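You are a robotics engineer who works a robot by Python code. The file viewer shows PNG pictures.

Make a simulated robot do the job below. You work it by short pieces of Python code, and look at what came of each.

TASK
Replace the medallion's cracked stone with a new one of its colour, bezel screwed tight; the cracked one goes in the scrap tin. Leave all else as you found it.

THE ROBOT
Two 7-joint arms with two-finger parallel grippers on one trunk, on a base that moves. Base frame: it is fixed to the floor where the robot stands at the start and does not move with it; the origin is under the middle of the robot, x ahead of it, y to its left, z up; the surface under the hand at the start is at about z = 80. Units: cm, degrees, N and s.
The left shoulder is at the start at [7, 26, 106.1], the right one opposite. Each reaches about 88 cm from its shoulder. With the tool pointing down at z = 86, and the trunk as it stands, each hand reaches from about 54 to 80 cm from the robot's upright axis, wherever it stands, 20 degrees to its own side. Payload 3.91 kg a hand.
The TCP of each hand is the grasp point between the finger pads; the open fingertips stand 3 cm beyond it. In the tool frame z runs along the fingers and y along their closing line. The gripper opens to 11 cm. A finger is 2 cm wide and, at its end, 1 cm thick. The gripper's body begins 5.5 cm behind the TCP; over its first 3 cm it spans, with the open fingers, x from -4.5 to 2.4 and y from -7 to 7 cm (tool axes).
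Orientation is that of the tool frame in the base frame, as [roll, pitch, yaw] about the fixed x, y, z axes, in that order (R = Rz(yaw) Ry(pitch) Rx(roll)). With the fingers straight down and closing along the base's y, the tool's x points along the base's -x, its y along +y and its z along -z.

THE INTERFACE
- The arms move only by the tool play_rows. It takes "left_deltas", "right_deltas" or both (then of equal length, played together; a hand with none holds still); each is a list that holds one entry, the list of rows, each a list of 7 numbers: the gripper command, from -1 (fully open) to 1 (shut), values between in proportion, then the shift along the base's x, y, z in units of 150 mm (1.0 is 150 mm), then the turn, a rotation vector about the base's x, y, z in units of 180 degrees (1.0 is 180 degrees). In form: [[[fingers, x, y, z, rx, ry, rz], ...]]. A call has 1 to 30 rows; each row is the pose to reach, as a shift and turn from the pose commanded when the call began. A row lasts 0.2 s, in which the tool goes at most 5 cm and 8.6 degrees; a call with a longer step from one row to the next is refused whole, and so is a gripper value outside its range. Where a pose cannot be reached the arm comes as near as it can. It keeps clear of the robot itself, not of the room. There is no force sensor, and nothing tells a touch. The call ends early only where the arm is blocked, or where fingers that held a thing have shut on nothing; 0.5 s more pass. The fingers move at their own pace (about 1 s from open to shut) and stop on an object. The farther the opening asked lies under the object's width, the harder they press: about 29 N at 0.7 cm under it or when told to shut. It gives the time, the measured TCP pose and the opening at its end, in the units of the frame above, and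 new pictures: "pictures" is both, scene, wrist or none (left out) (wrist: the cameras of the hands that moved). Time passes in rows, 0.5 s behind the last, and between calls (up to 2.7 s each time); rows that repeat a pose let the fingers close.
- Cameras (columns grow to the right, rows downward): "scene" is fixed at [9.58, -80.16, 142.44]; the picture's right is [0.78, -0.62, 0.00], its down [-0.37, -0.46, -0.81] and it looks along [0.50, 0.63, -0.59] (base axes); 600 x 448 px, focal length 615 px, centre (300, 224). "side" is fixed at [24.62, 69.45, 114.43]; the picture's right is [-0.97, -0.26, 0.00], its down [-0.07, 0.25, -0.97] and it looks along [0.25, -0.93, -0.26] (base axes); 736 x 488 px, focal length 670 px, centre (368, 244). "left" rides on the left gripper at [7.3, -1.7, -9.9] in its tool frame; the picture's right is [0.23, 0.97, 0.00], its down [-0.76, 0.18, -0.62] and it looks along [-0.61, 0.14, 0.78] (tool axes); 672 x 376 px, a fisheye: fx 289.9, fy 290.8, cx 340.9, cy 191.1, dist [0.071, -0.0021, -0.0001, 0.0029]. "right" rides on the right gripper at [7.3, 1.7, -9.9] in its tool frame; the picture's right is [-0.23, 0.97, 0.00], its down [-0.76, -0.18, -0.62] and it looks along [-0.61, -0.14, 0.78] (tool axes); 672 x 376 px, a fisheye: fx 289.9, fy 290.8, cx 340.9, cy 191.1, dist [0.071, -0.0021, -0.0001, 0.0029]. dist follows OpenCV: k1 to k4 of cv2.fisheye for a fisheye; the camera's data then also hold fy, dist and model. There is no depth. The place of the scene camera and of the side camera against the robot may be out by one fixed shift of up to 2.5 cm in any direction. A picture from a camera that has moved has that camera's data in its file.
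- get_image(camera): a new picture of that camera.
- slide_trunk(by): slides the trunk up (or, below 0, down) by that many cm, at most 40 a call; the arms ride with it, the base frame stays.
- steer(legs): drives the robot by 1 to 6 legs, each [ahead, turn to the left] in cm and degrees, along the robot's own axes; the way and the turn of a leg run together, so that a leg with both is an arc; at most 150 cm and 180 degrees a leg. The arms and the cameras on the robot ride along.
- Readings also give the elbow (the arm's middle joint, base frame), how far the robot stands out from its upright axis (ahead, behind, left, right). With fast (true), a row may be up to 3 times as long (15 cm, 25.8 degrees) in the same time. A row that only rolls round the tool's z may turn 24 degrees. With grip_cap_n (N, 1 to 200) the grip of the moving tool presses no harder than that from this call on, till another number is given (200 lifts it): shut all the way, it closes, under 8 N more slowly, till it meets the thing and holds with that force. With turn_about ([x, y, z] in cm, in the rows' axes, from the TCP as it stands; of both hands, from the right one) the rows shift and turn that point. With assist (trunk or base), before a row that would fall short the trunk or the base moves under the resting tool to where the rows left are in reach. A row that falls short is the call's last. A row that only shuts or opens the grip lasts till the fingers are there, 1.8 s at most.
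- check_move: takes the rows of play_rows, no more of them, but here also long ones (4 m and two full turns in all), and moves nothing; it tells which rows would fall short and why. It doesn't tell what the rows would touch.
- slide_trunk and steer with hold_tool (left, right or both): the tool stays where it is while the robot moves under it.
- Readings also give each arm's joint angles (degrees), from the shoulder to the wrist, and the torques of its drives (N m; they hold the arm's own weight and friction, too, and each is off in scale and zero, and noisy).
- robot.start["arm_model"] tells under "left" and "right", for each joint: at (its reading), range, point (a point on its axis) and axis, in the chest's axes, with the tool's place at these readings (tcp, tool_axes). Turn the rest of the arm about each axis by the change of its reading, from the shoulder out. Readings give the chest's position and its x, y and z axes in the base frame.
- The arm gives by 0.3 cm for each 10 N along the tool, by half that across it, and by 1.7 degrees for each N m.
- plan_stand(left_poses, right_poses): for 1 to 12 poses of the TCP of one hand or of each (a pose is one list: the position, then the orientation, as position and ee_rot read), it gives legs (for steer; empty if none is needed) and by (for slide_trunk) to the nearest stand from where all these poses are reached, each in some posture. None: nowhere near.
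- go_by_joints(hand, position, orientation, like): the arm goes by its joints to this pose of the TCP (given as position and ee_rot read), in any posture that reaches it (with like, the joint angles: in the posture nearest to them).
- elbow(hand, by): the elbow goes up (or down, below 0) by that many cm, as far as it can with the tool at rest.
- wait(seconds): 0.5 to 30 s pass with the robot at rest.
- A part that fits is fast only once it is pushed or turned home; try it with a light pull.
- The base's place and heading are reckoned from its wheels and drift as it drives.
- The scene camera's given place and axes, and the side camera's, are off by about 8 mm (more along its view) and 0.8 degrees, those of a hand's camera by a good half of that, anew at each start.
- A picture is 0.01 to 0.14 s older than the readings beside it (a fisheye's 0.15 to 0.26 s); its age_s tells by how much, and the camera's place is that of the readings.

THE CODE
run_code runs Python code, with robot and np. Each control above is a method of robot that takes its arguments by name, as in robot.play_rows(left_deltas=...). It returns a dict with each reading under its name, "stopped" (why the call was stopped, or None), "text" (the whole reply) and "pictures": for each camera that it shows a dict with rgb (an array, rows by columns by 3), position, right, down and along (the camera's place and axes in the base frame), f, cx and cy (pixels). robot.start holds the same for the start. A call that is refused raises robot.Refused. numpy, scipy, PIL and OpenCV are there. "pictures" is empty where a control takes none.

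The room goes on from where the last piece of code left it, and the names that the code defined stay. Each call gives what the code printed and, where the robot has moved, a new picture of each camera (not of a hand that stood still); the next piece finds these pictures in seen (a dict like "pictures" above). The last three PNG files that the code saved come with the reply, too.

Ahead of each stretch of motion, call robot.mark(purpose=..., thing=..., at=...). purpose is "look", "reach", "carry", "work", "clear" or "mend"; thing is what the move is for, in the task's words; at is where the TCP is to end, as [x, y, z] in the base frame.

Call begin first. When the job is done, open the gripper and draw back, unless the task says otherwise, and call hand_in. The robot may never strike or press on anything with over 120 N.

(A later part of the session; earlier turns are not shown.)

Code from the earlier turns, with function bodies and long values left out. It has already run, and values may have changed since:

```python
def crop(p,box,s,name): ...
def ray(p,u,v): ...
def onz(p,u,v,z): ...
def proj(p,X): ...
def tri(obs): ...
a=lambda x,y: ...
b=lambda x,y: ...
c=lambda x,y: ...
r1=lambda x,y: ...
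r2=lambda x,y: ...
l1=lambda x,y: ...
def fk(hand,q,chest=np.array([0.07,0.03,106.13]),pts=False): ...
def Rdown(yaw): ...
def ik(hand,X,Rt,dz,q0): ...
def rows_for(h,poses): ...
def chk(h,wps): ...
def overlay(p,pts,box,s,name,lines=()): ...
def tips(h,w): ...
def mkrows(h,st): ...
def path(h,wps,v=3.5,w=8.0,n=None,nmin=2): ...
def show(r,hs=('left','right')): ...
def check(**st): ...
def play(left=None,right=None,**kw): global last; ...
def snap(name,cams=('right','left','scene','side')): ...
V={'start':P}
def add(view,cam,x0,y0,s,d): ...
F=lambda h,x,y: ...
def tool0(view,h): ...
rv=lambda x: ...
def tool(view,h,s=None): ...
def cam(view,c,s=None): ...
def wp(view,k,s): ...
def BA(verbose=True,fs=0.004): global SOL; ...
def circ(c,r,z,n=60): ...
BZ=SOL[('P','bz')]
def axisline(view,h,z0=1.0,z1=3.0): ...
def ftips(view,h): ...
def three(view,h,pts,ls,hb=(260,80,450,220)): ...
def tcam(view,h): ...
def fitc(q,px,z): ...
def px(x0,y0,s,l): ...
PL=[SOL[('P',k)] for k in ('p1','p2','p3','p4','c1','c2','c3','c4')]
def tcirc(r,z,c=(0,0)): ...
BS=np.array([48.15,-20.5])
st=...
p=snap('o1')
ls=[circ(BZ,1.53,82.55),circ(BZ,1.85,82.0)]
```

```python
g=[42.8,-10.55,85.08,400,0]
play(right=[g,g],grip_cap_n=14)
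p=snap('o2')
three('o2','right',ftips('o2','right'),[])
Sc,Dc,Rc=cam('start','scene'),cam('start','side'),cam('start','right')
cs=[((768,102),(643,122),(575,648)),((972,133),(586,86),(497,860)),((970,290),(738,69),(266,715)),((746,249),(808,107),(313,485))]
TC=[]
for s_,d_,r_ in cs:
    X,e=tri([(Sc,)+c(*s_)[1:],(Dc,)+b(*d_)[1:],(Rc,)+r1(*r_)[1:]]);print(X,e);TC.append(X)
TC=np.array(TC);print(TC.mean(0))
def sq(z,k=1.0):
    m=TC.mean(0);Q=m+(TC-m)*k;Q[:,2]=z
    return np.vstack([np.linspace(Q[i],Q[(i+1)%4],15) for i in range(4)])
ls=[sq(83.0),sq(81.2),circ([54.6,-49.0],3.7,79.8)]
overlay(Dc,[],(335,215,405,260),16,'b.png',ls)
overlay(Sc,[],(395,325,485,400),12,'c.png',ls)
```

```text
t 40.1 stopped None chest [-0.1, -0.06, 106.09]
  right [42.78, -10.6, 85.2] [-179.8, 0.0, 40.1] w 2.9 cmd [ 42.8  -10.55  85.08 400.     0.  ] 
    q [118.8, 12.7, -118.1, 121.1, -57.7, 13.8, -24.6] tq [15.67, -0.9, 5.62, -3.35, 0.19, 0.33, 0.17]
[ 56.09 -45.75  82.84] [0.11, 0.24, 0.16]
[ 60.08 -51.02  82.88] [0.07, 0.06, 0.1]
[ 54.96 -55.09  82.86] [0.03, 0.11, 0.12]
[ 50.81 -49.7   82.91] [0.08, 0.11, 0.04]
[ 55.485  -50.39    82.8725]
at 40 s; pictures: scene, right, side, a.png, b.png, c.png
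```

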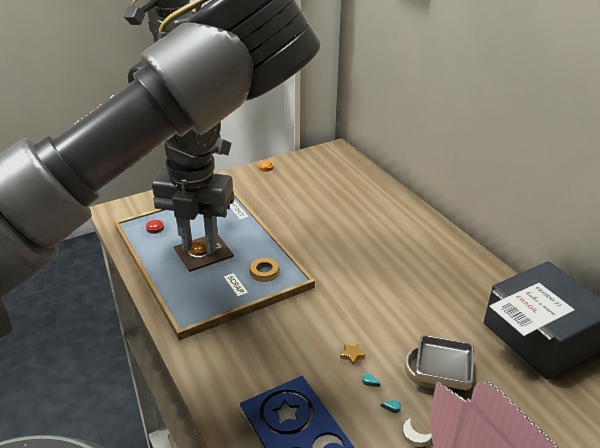

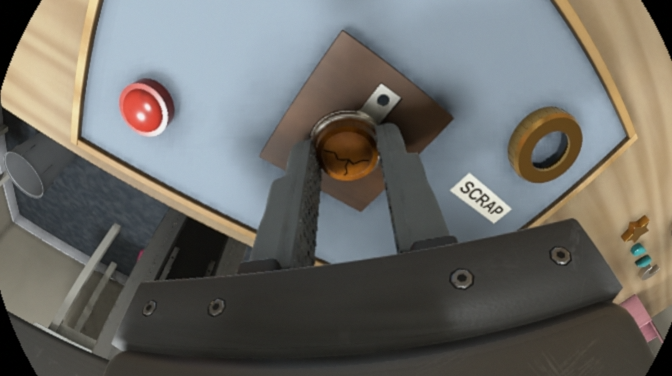

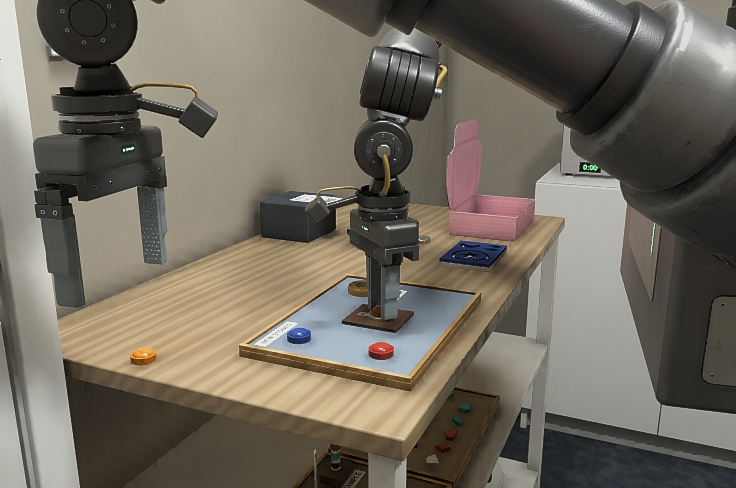

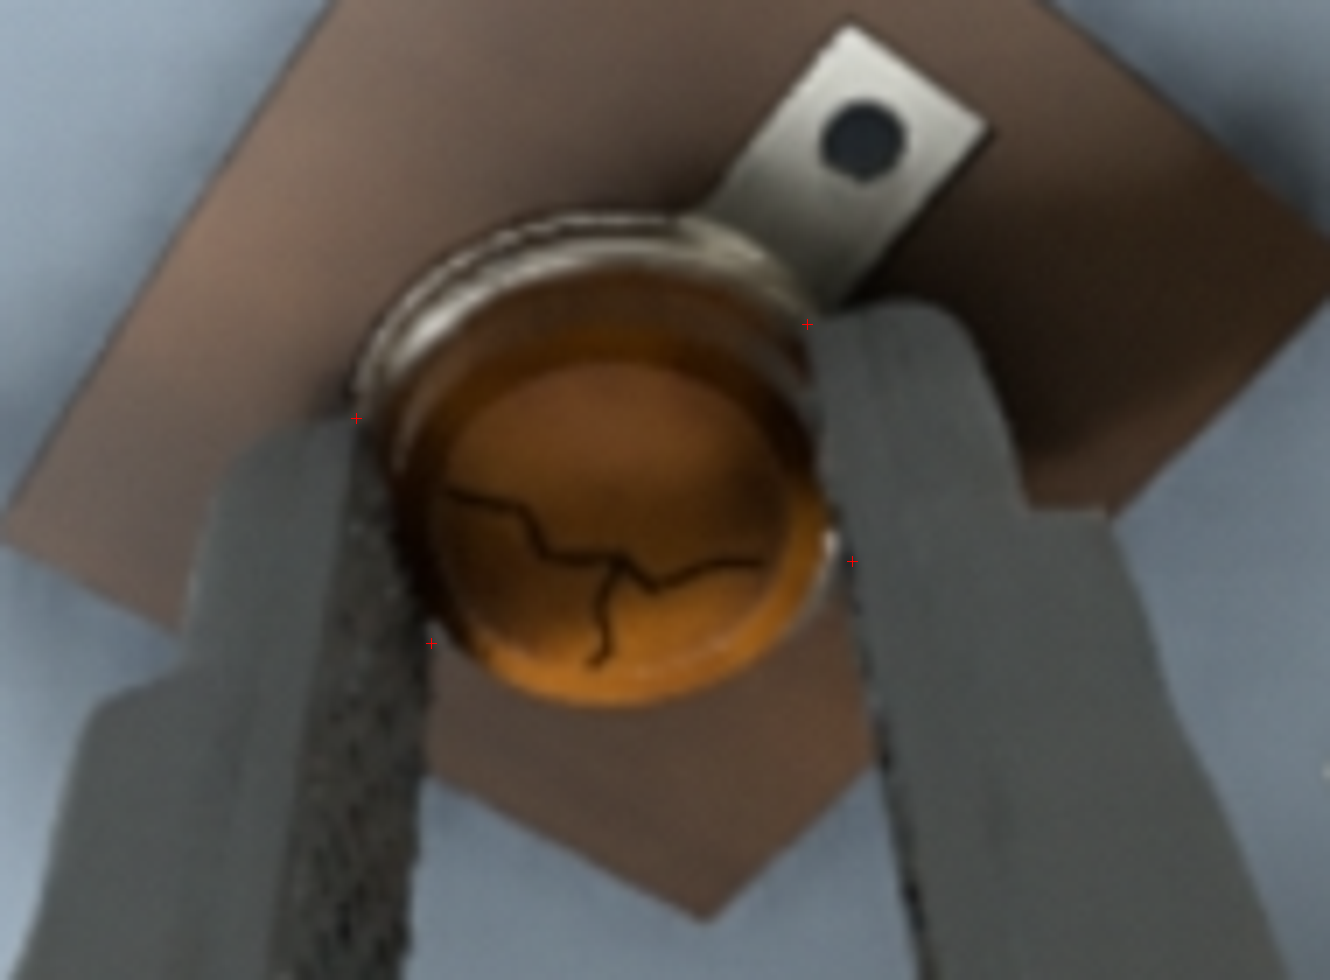

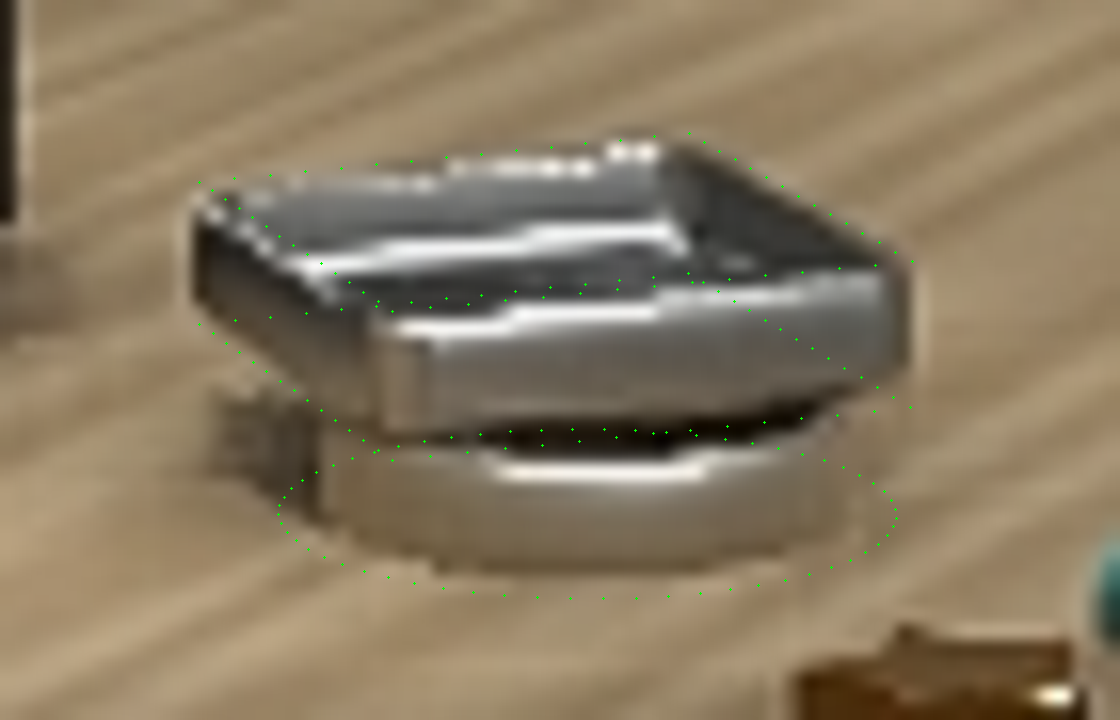

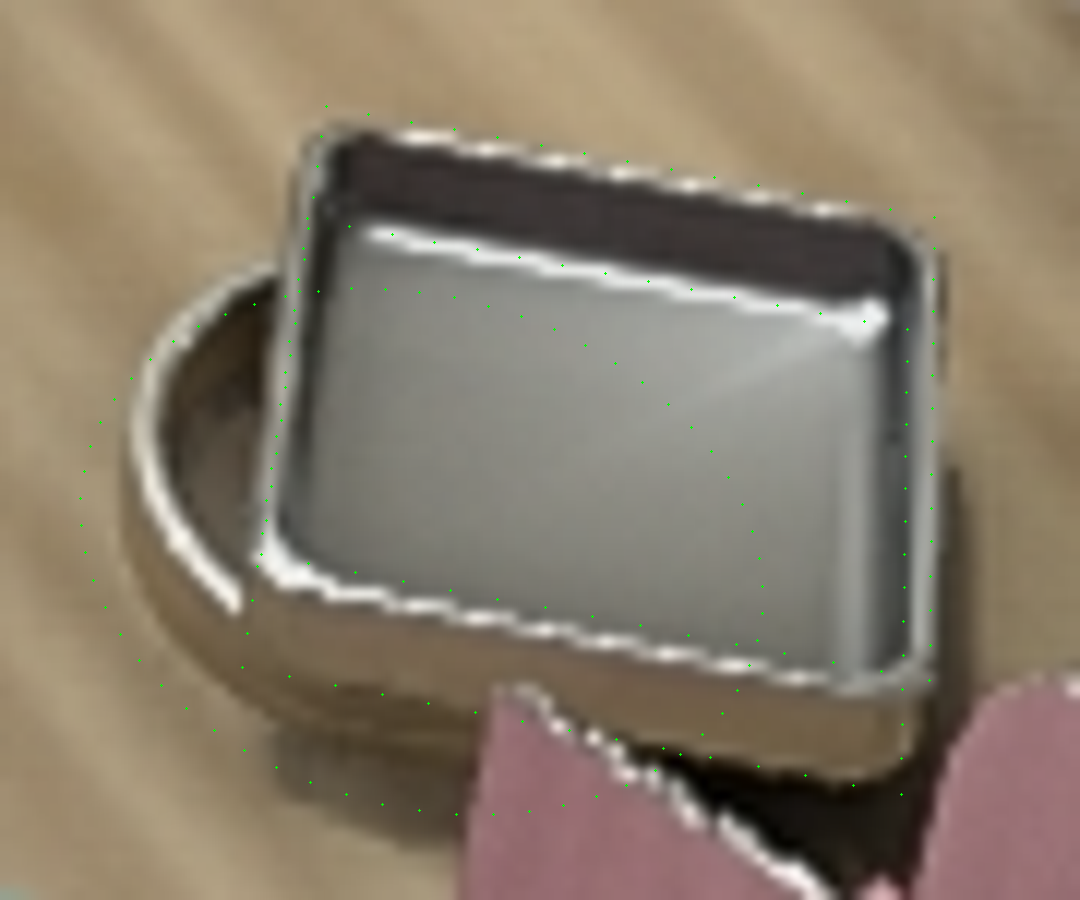

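```python
print('pink base',onz(Dc,449,234,79.8),onz(Dc,514,241,79.8))
print('lid',tri([(Sc,437,383),(Dc,447,156)]),tri([(Sc,483,382),(Dc,456,125)]))
print('dark box',tri([(Sc,492,286),(Dc,308,206)]),onz(Sc,484,324,79.8),onz(Sc,550,380,79.8))
st=path('right',[[42.8,-10.55,87.0,400,0],[46,-21,90,410,0],[55.3,-50.1,88.2,442,0]],v=3.5)
print(st.round(2));check(right=st)
check(right=np.array([[55.3,-50.1,88.2,442,0],[55.3,-50.1,85,442,0],[55.3,-50.1,90,442,0],[52,-35,92,470,0],[48.3,-20.5,88,505,0],[48.3,-20.5,84.3,505,0],[48.3,-20.5,88,505,0],[42.7,-10.5,88,540,0],[42.7,-10.5,85,540,0]]))
```

```text
pink base [ 41.70086405 -62.49302412  79.8       ] [ 28.4854458  -60.69789331  79.8       ]
lid (array([ 41.97, -58.77,  96.25]), [0.19, 0.19]) (array([ 41.14, -63.69, 101.74]), [0.2, 0.2])
dark box (array([ 66.92, -48.04,  87.12]), [0.07, 0.07]) [ 67.02159224 -48.16957647  79.8       ] [ 65.57653621 -59.87954004  79.8       ]
[[ 42.8  -10.55  85.61 400.     0.  ]
 [ 42.8  -10.55  86.95 400.     0.  ]
 [ 43.01 -11.25  87.99 400.65   0.  ]
 [ 43.74 -13.63  88.97 402.89   0.  ]
 [ 44.73 -16.87  89.65 405.96   0.  ]
 [ 45.71 -20.08  89.98 409.08   0.  ]
 [ 46.53 -22.7   90.   411.73   0.  ]
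 [ 47.34 -25.27  89.99 414.37   0.  ]
 [ 48.14 -27.85  89.98 417.05   0.  ]
 [ 48.96 -30.43  89.94 419.78   0.  ]
 [ 49.78 -33.02  89.87 422.56   0.  ]
 [ 50.61 -35.62  89.76 425.39   0.  ]
 [ 51.44 -38.23  89.62 428.28   0.  ]
 [ 52.29 -40.85  89.42 431.22   0.  ]
 [ 53.14 -43.48  89.16 434.22   0.  ]
 [ 54.   -46.12  88.83 437.29   0.  ]
 [ 54.72 -48.33  88.5  439.89   0.  ]
 [ 55.15 -49.66  88.28 441.47   0.  ]
 [ 55.3  -50.1   88.2  442.     0.  ]]
every row is in reach
every row is in reach
at 40 s; pictures: scene, side
```

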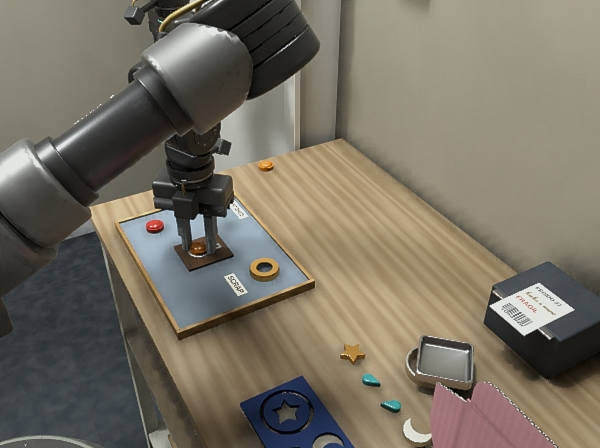

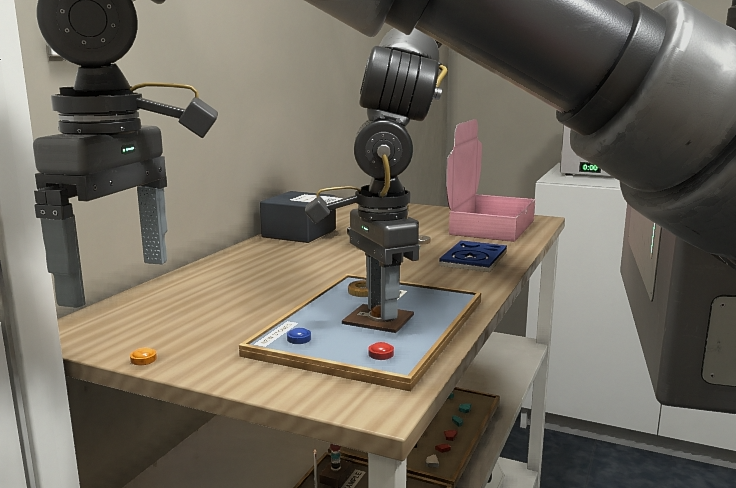

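```python
robot.mark(purpose='carry',thing='cracked stone',at=[55.3,-50.1,85.1])
play(right=[[42.8,-10.55,z,400,0] for z in (85.3,85.8,86.6,87.4)])
p=snap('o3')
three('o3','right',[],[],hb=(240,50,450,220))
```

```text
t 41.3 stopped None chest [-0.11, -0.06, 106.09]
  right [42.85, -10.51, 87.6] [-179.8, 0.0, 40.1] w 2.9 cmd [ 42.8  -10.55  87.4  400.     0.  ] 
    q [121.3, 13.4, -116.5, 121.1, -58.6, 17.1, -24.7] tq [16.1, -0.68, 6.0, -3.92, 0.17, 0.33, 0.16]
at 41 s; pictures: scene, right, side, a.png, b.png, c.png
```

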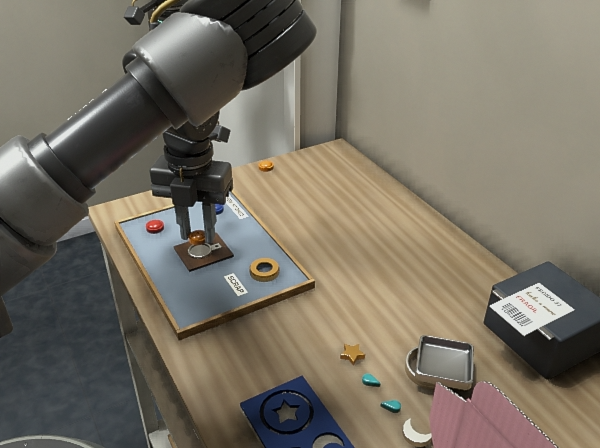

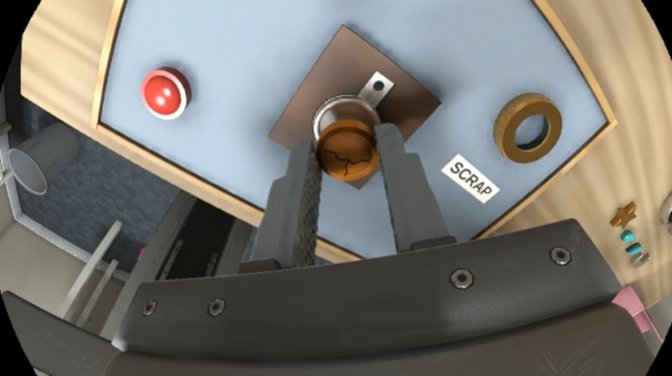

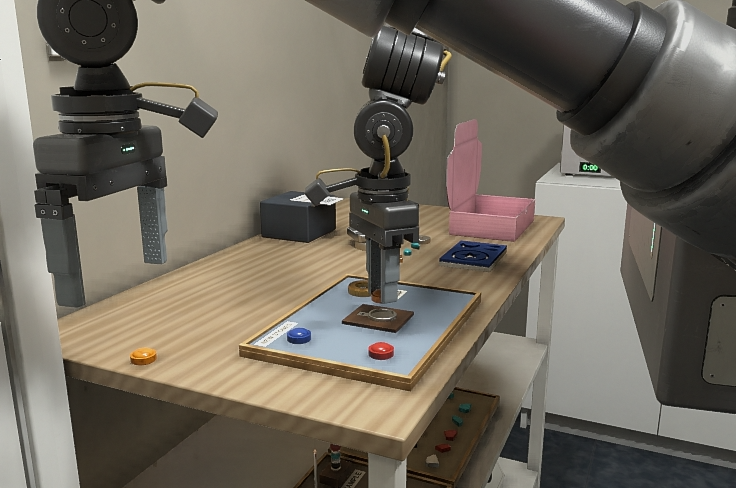

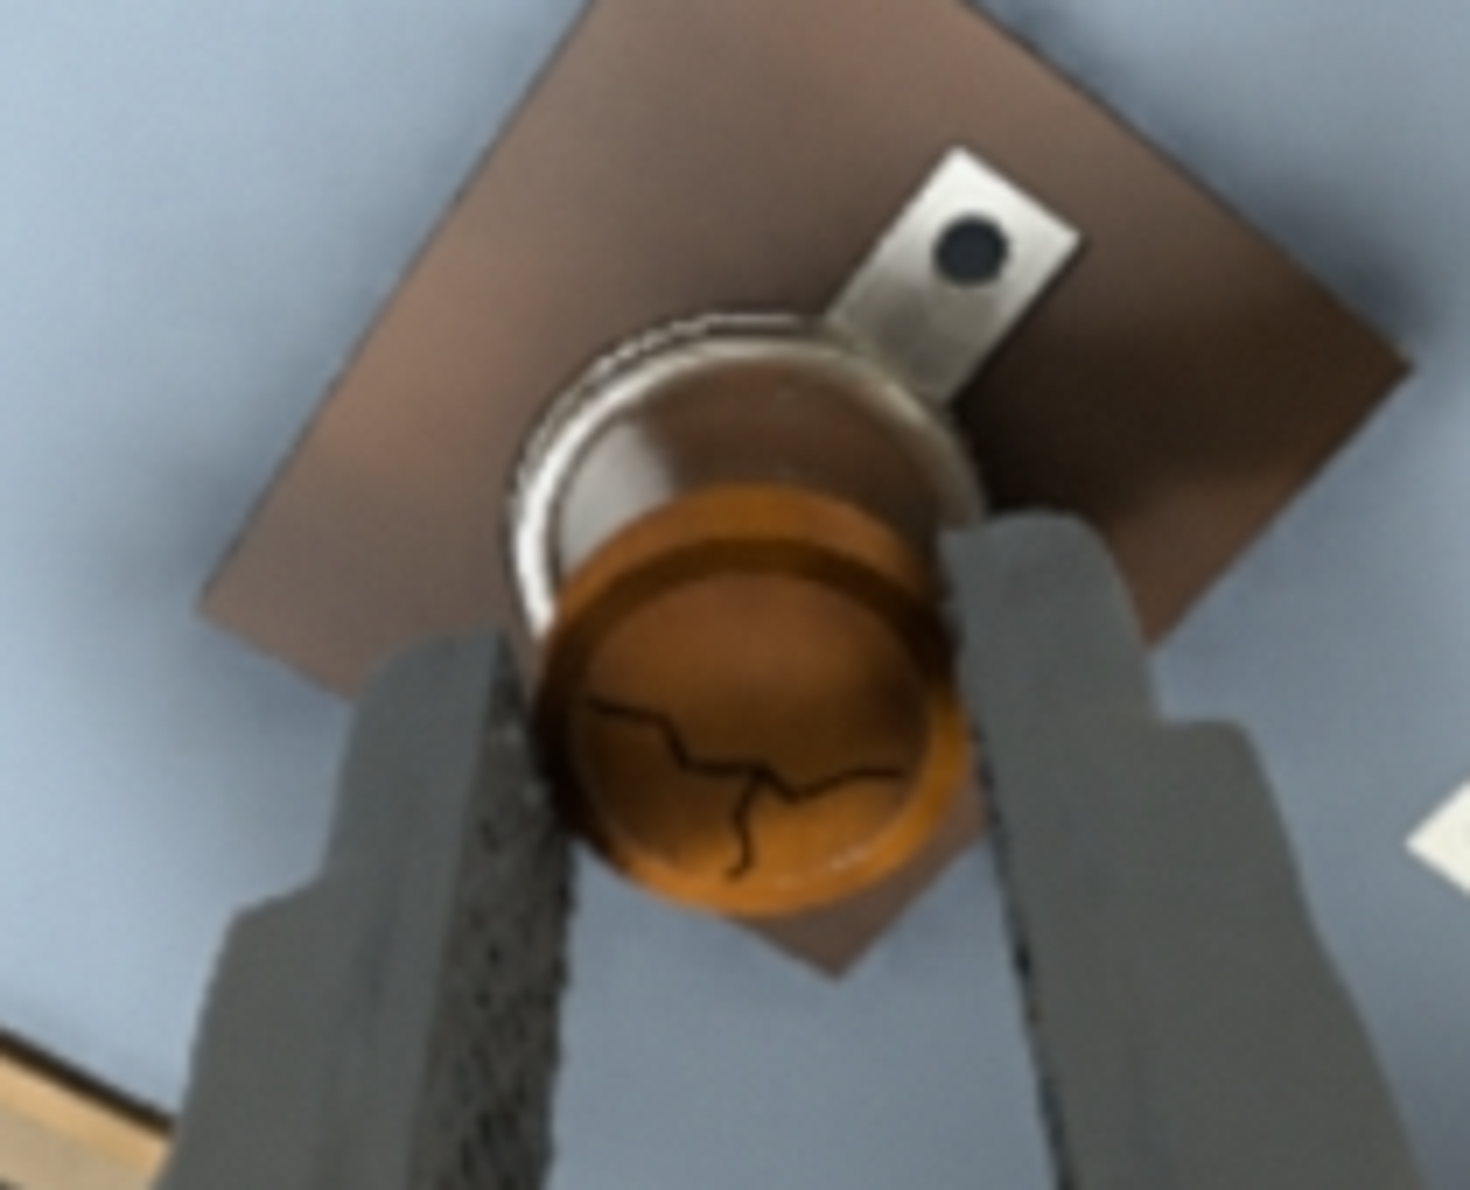

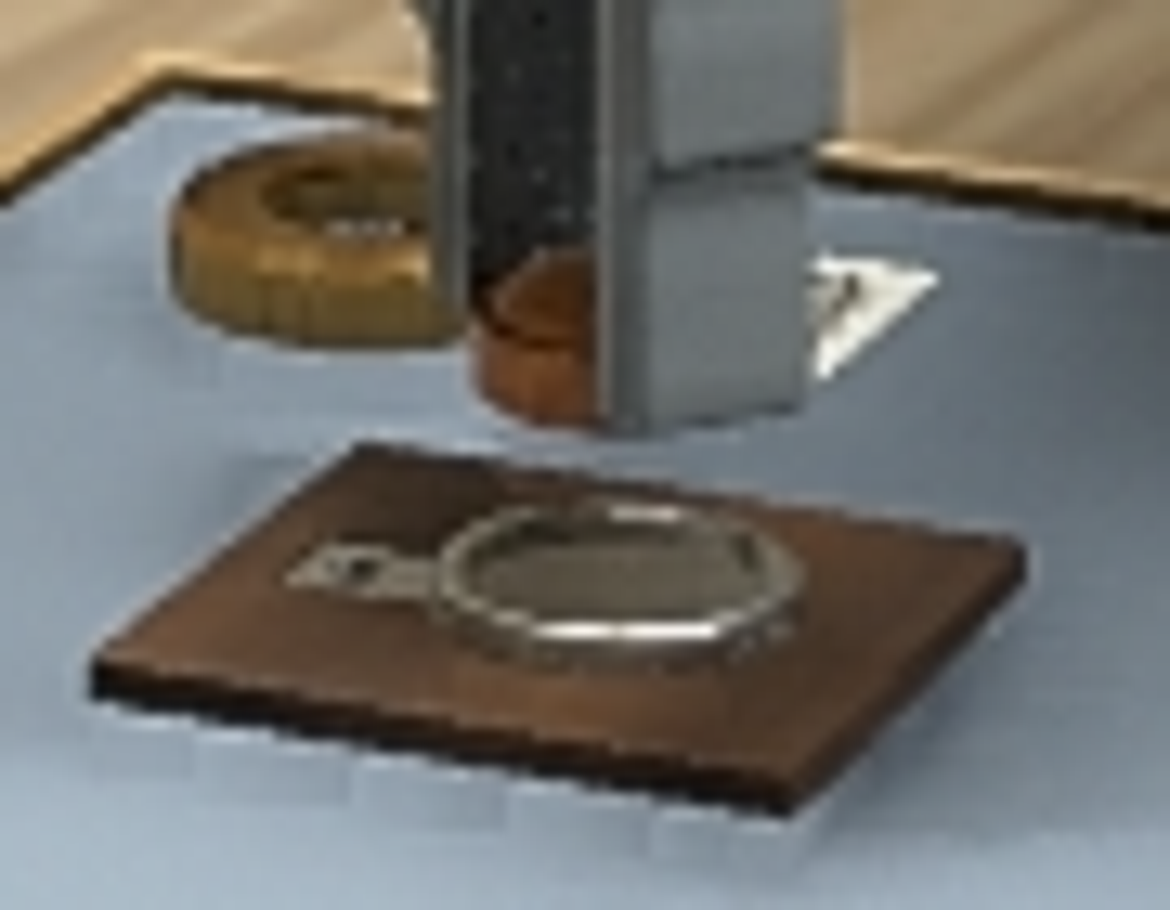

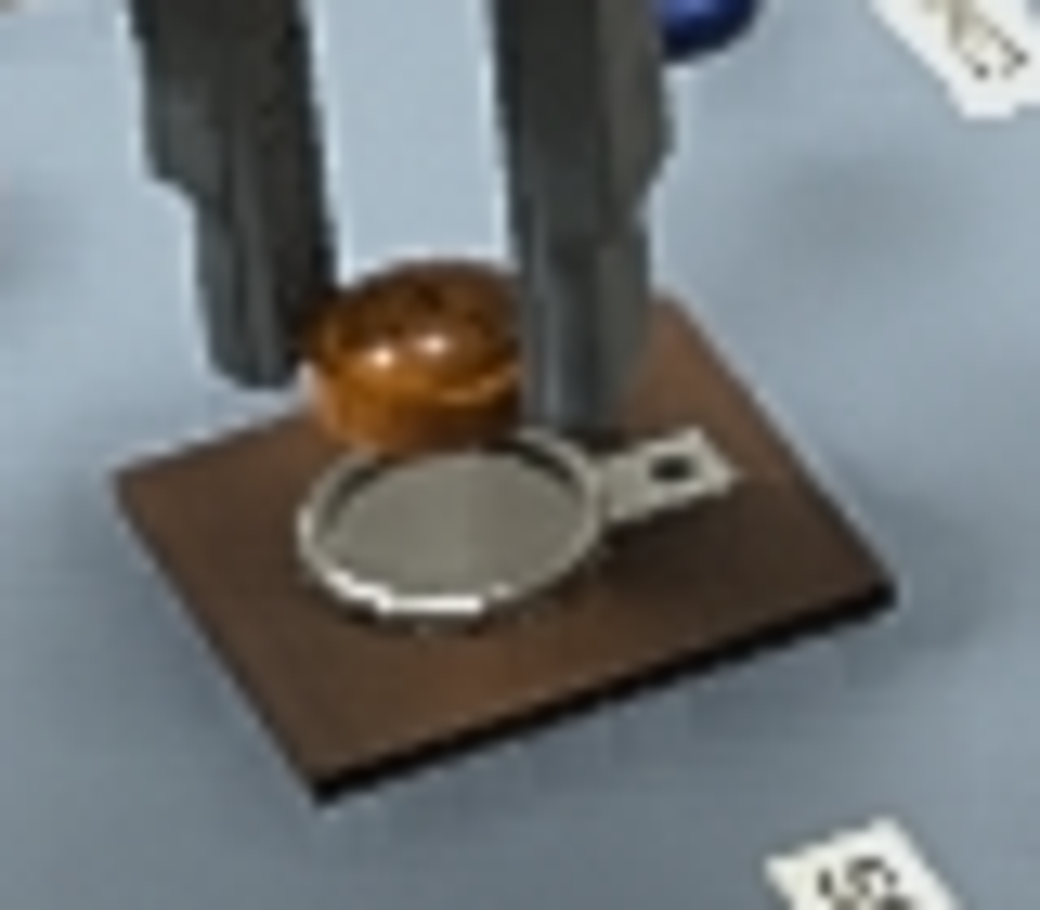

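```python
st=path('right',[[49,-30,89.6,421,0],[55.4,-50.2,87.6,442,0]],v=4.0)
play(right=st)
p=snap('t1')
ls=[sq(82.87),sq(81.45,.93)]
overlay(cam('t1','right'),[],(220,30,470,220),6,'a.png',ls)
overlay(cam('t1','side'),ftips('t1','right'),(335,200,405,260),16,'b.png',ls)
overlay(cam('t1','scene'),ftips('t1','right'),(395,310,495,400),11,'c.png',ls)
```

```text
t 44.6 stopped None chest [-0.12, -0.09, 106.09]
  right [55.57, -50.23, 87.52] [179.8, 0.0, 82.0] w 2.9 cmd [ 55.4 -50.2  87.6 442.    0. ] 
    q [122.4, 46.4, -138.0, 78.9, -71.0, 25.5, -144.4] tq [16.15, -8.52, 6.39, -3.76, 0.35, 0.22, 0.24]
at 45 s; pictures: scene, right, side, a.png, b.png, c.png
```

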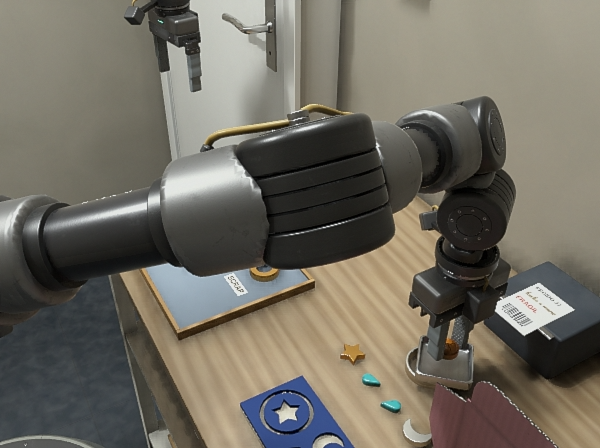

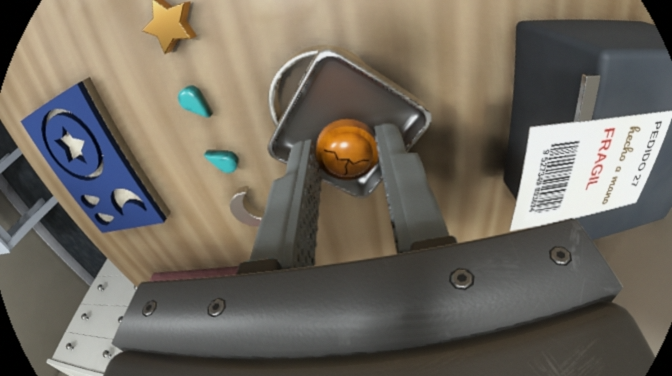

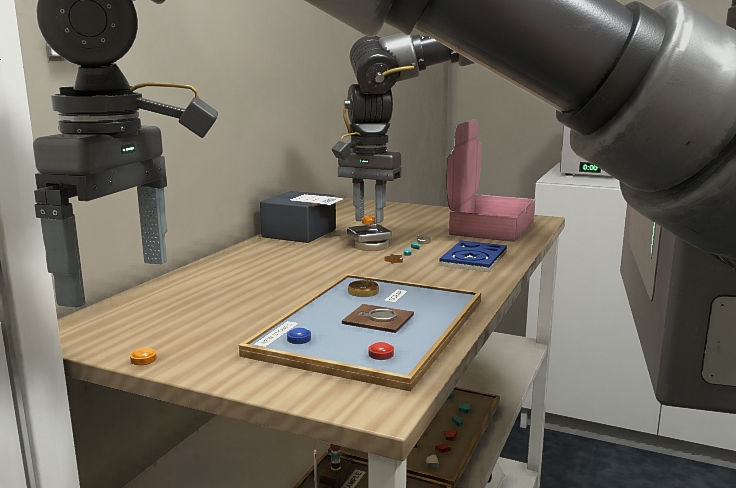

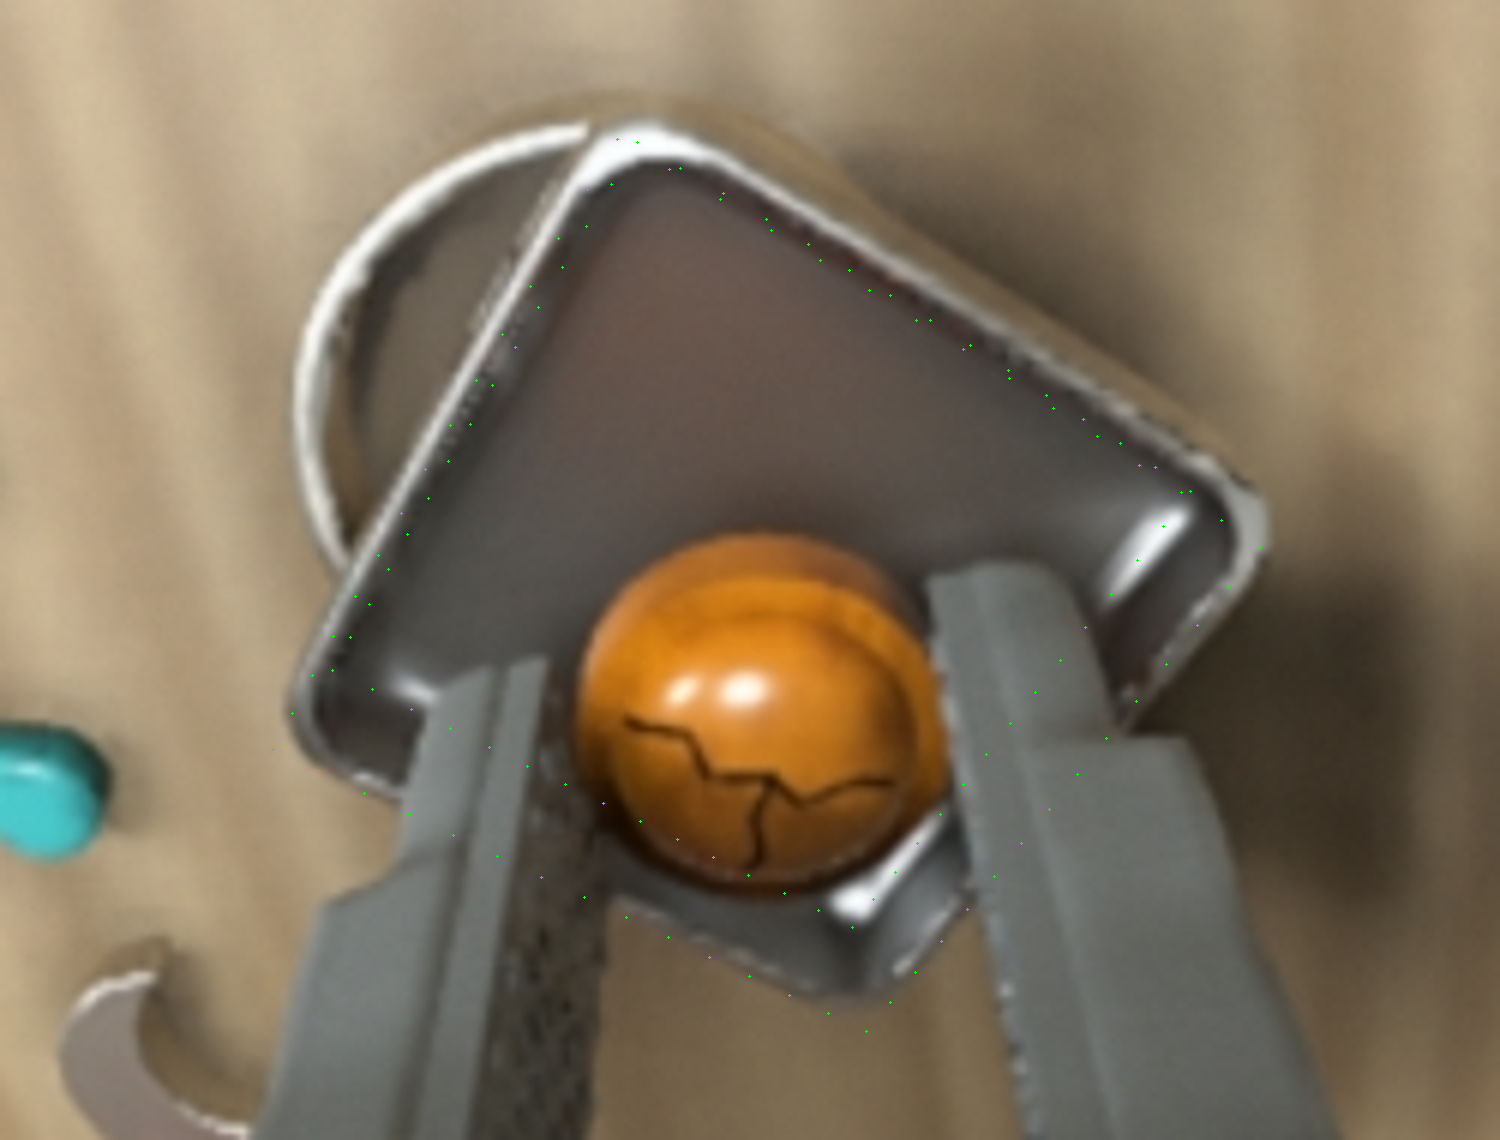

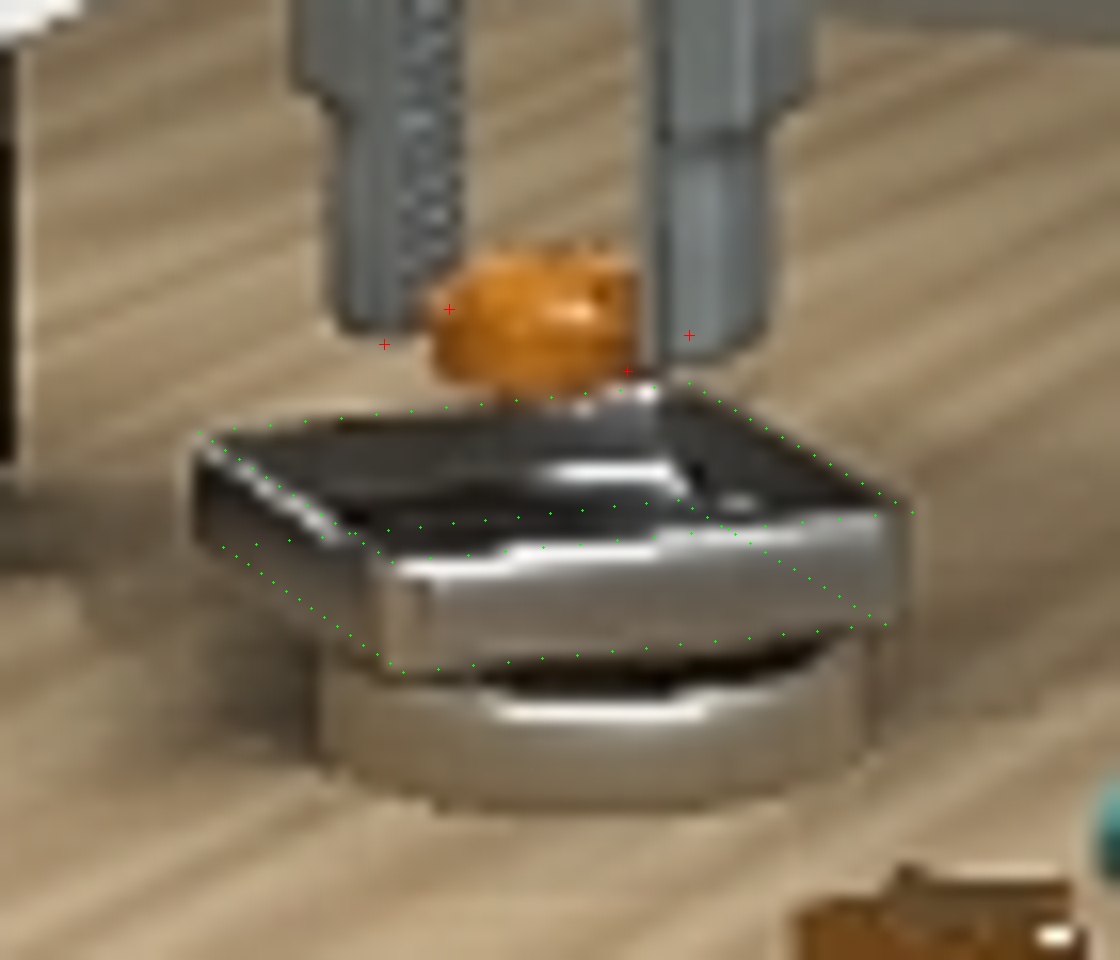

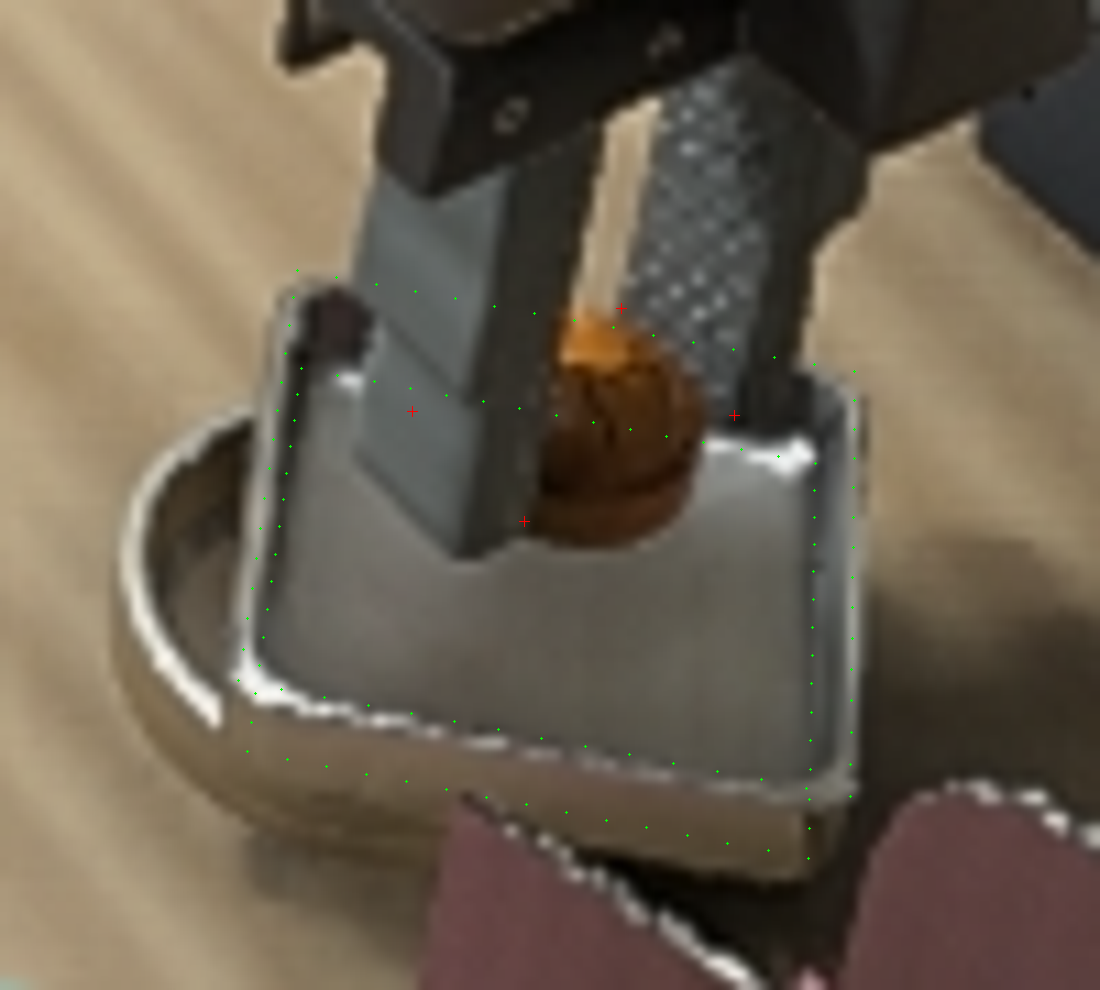

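```python
play(right=[[55.4,-50.1,z,442,0] for z in (87.1,86.2,85.4,85.0,84.85)])
p=snap('t2')
robot.mark(purpose='clear',thing='cracked stone',at=[55.4,-50.1,90])
play(right=[[55.4,-50.1,84.85,442,3.7]])
p=snap('t3')
crop(V['t2']['right'],(220,30,470,220),5,'a.png')
crop(V['t3']['right'],(220,30,470,220),5,'b.png')
overlay(cam('t3','scene'),[],(395,310,495,400),11,'c.png',ls)
```

```text
t 46.0 stopped None chest [-0.15, -0.06, 106.1]
  right [55.43, -50.06, 85.1] [179.8, 0.0, 82.1] w 2.9 cmd [ 55.4  -50.1   84.85 442.     0.  ] 
    q [117.9, 47.8, -133.8, 78.5, -71.3, 22.2, -144.7] tq [13.45, -7.73, 5.54, -2.94, 0.45, 0.55, 0.19]
t 46.7 stopped None chest [-0.12, -0.06, 106.08]
  right [55.63, -50.12, 84.94] [-179.8, -0.3, 82.1] w 3.7 cmd [ 55.4  -50.1   84.85 442.     3.7 ] 
    q [117.4, 47.6, -133.9, 78.0, -71.2, 22.7, -145.0] tq [16.94, -7.44, 6.49, -3.73, 0.33, 0.28, 0.27]
at 47 s; pictures: scene, right, side, a.png, b.png, c.png
```

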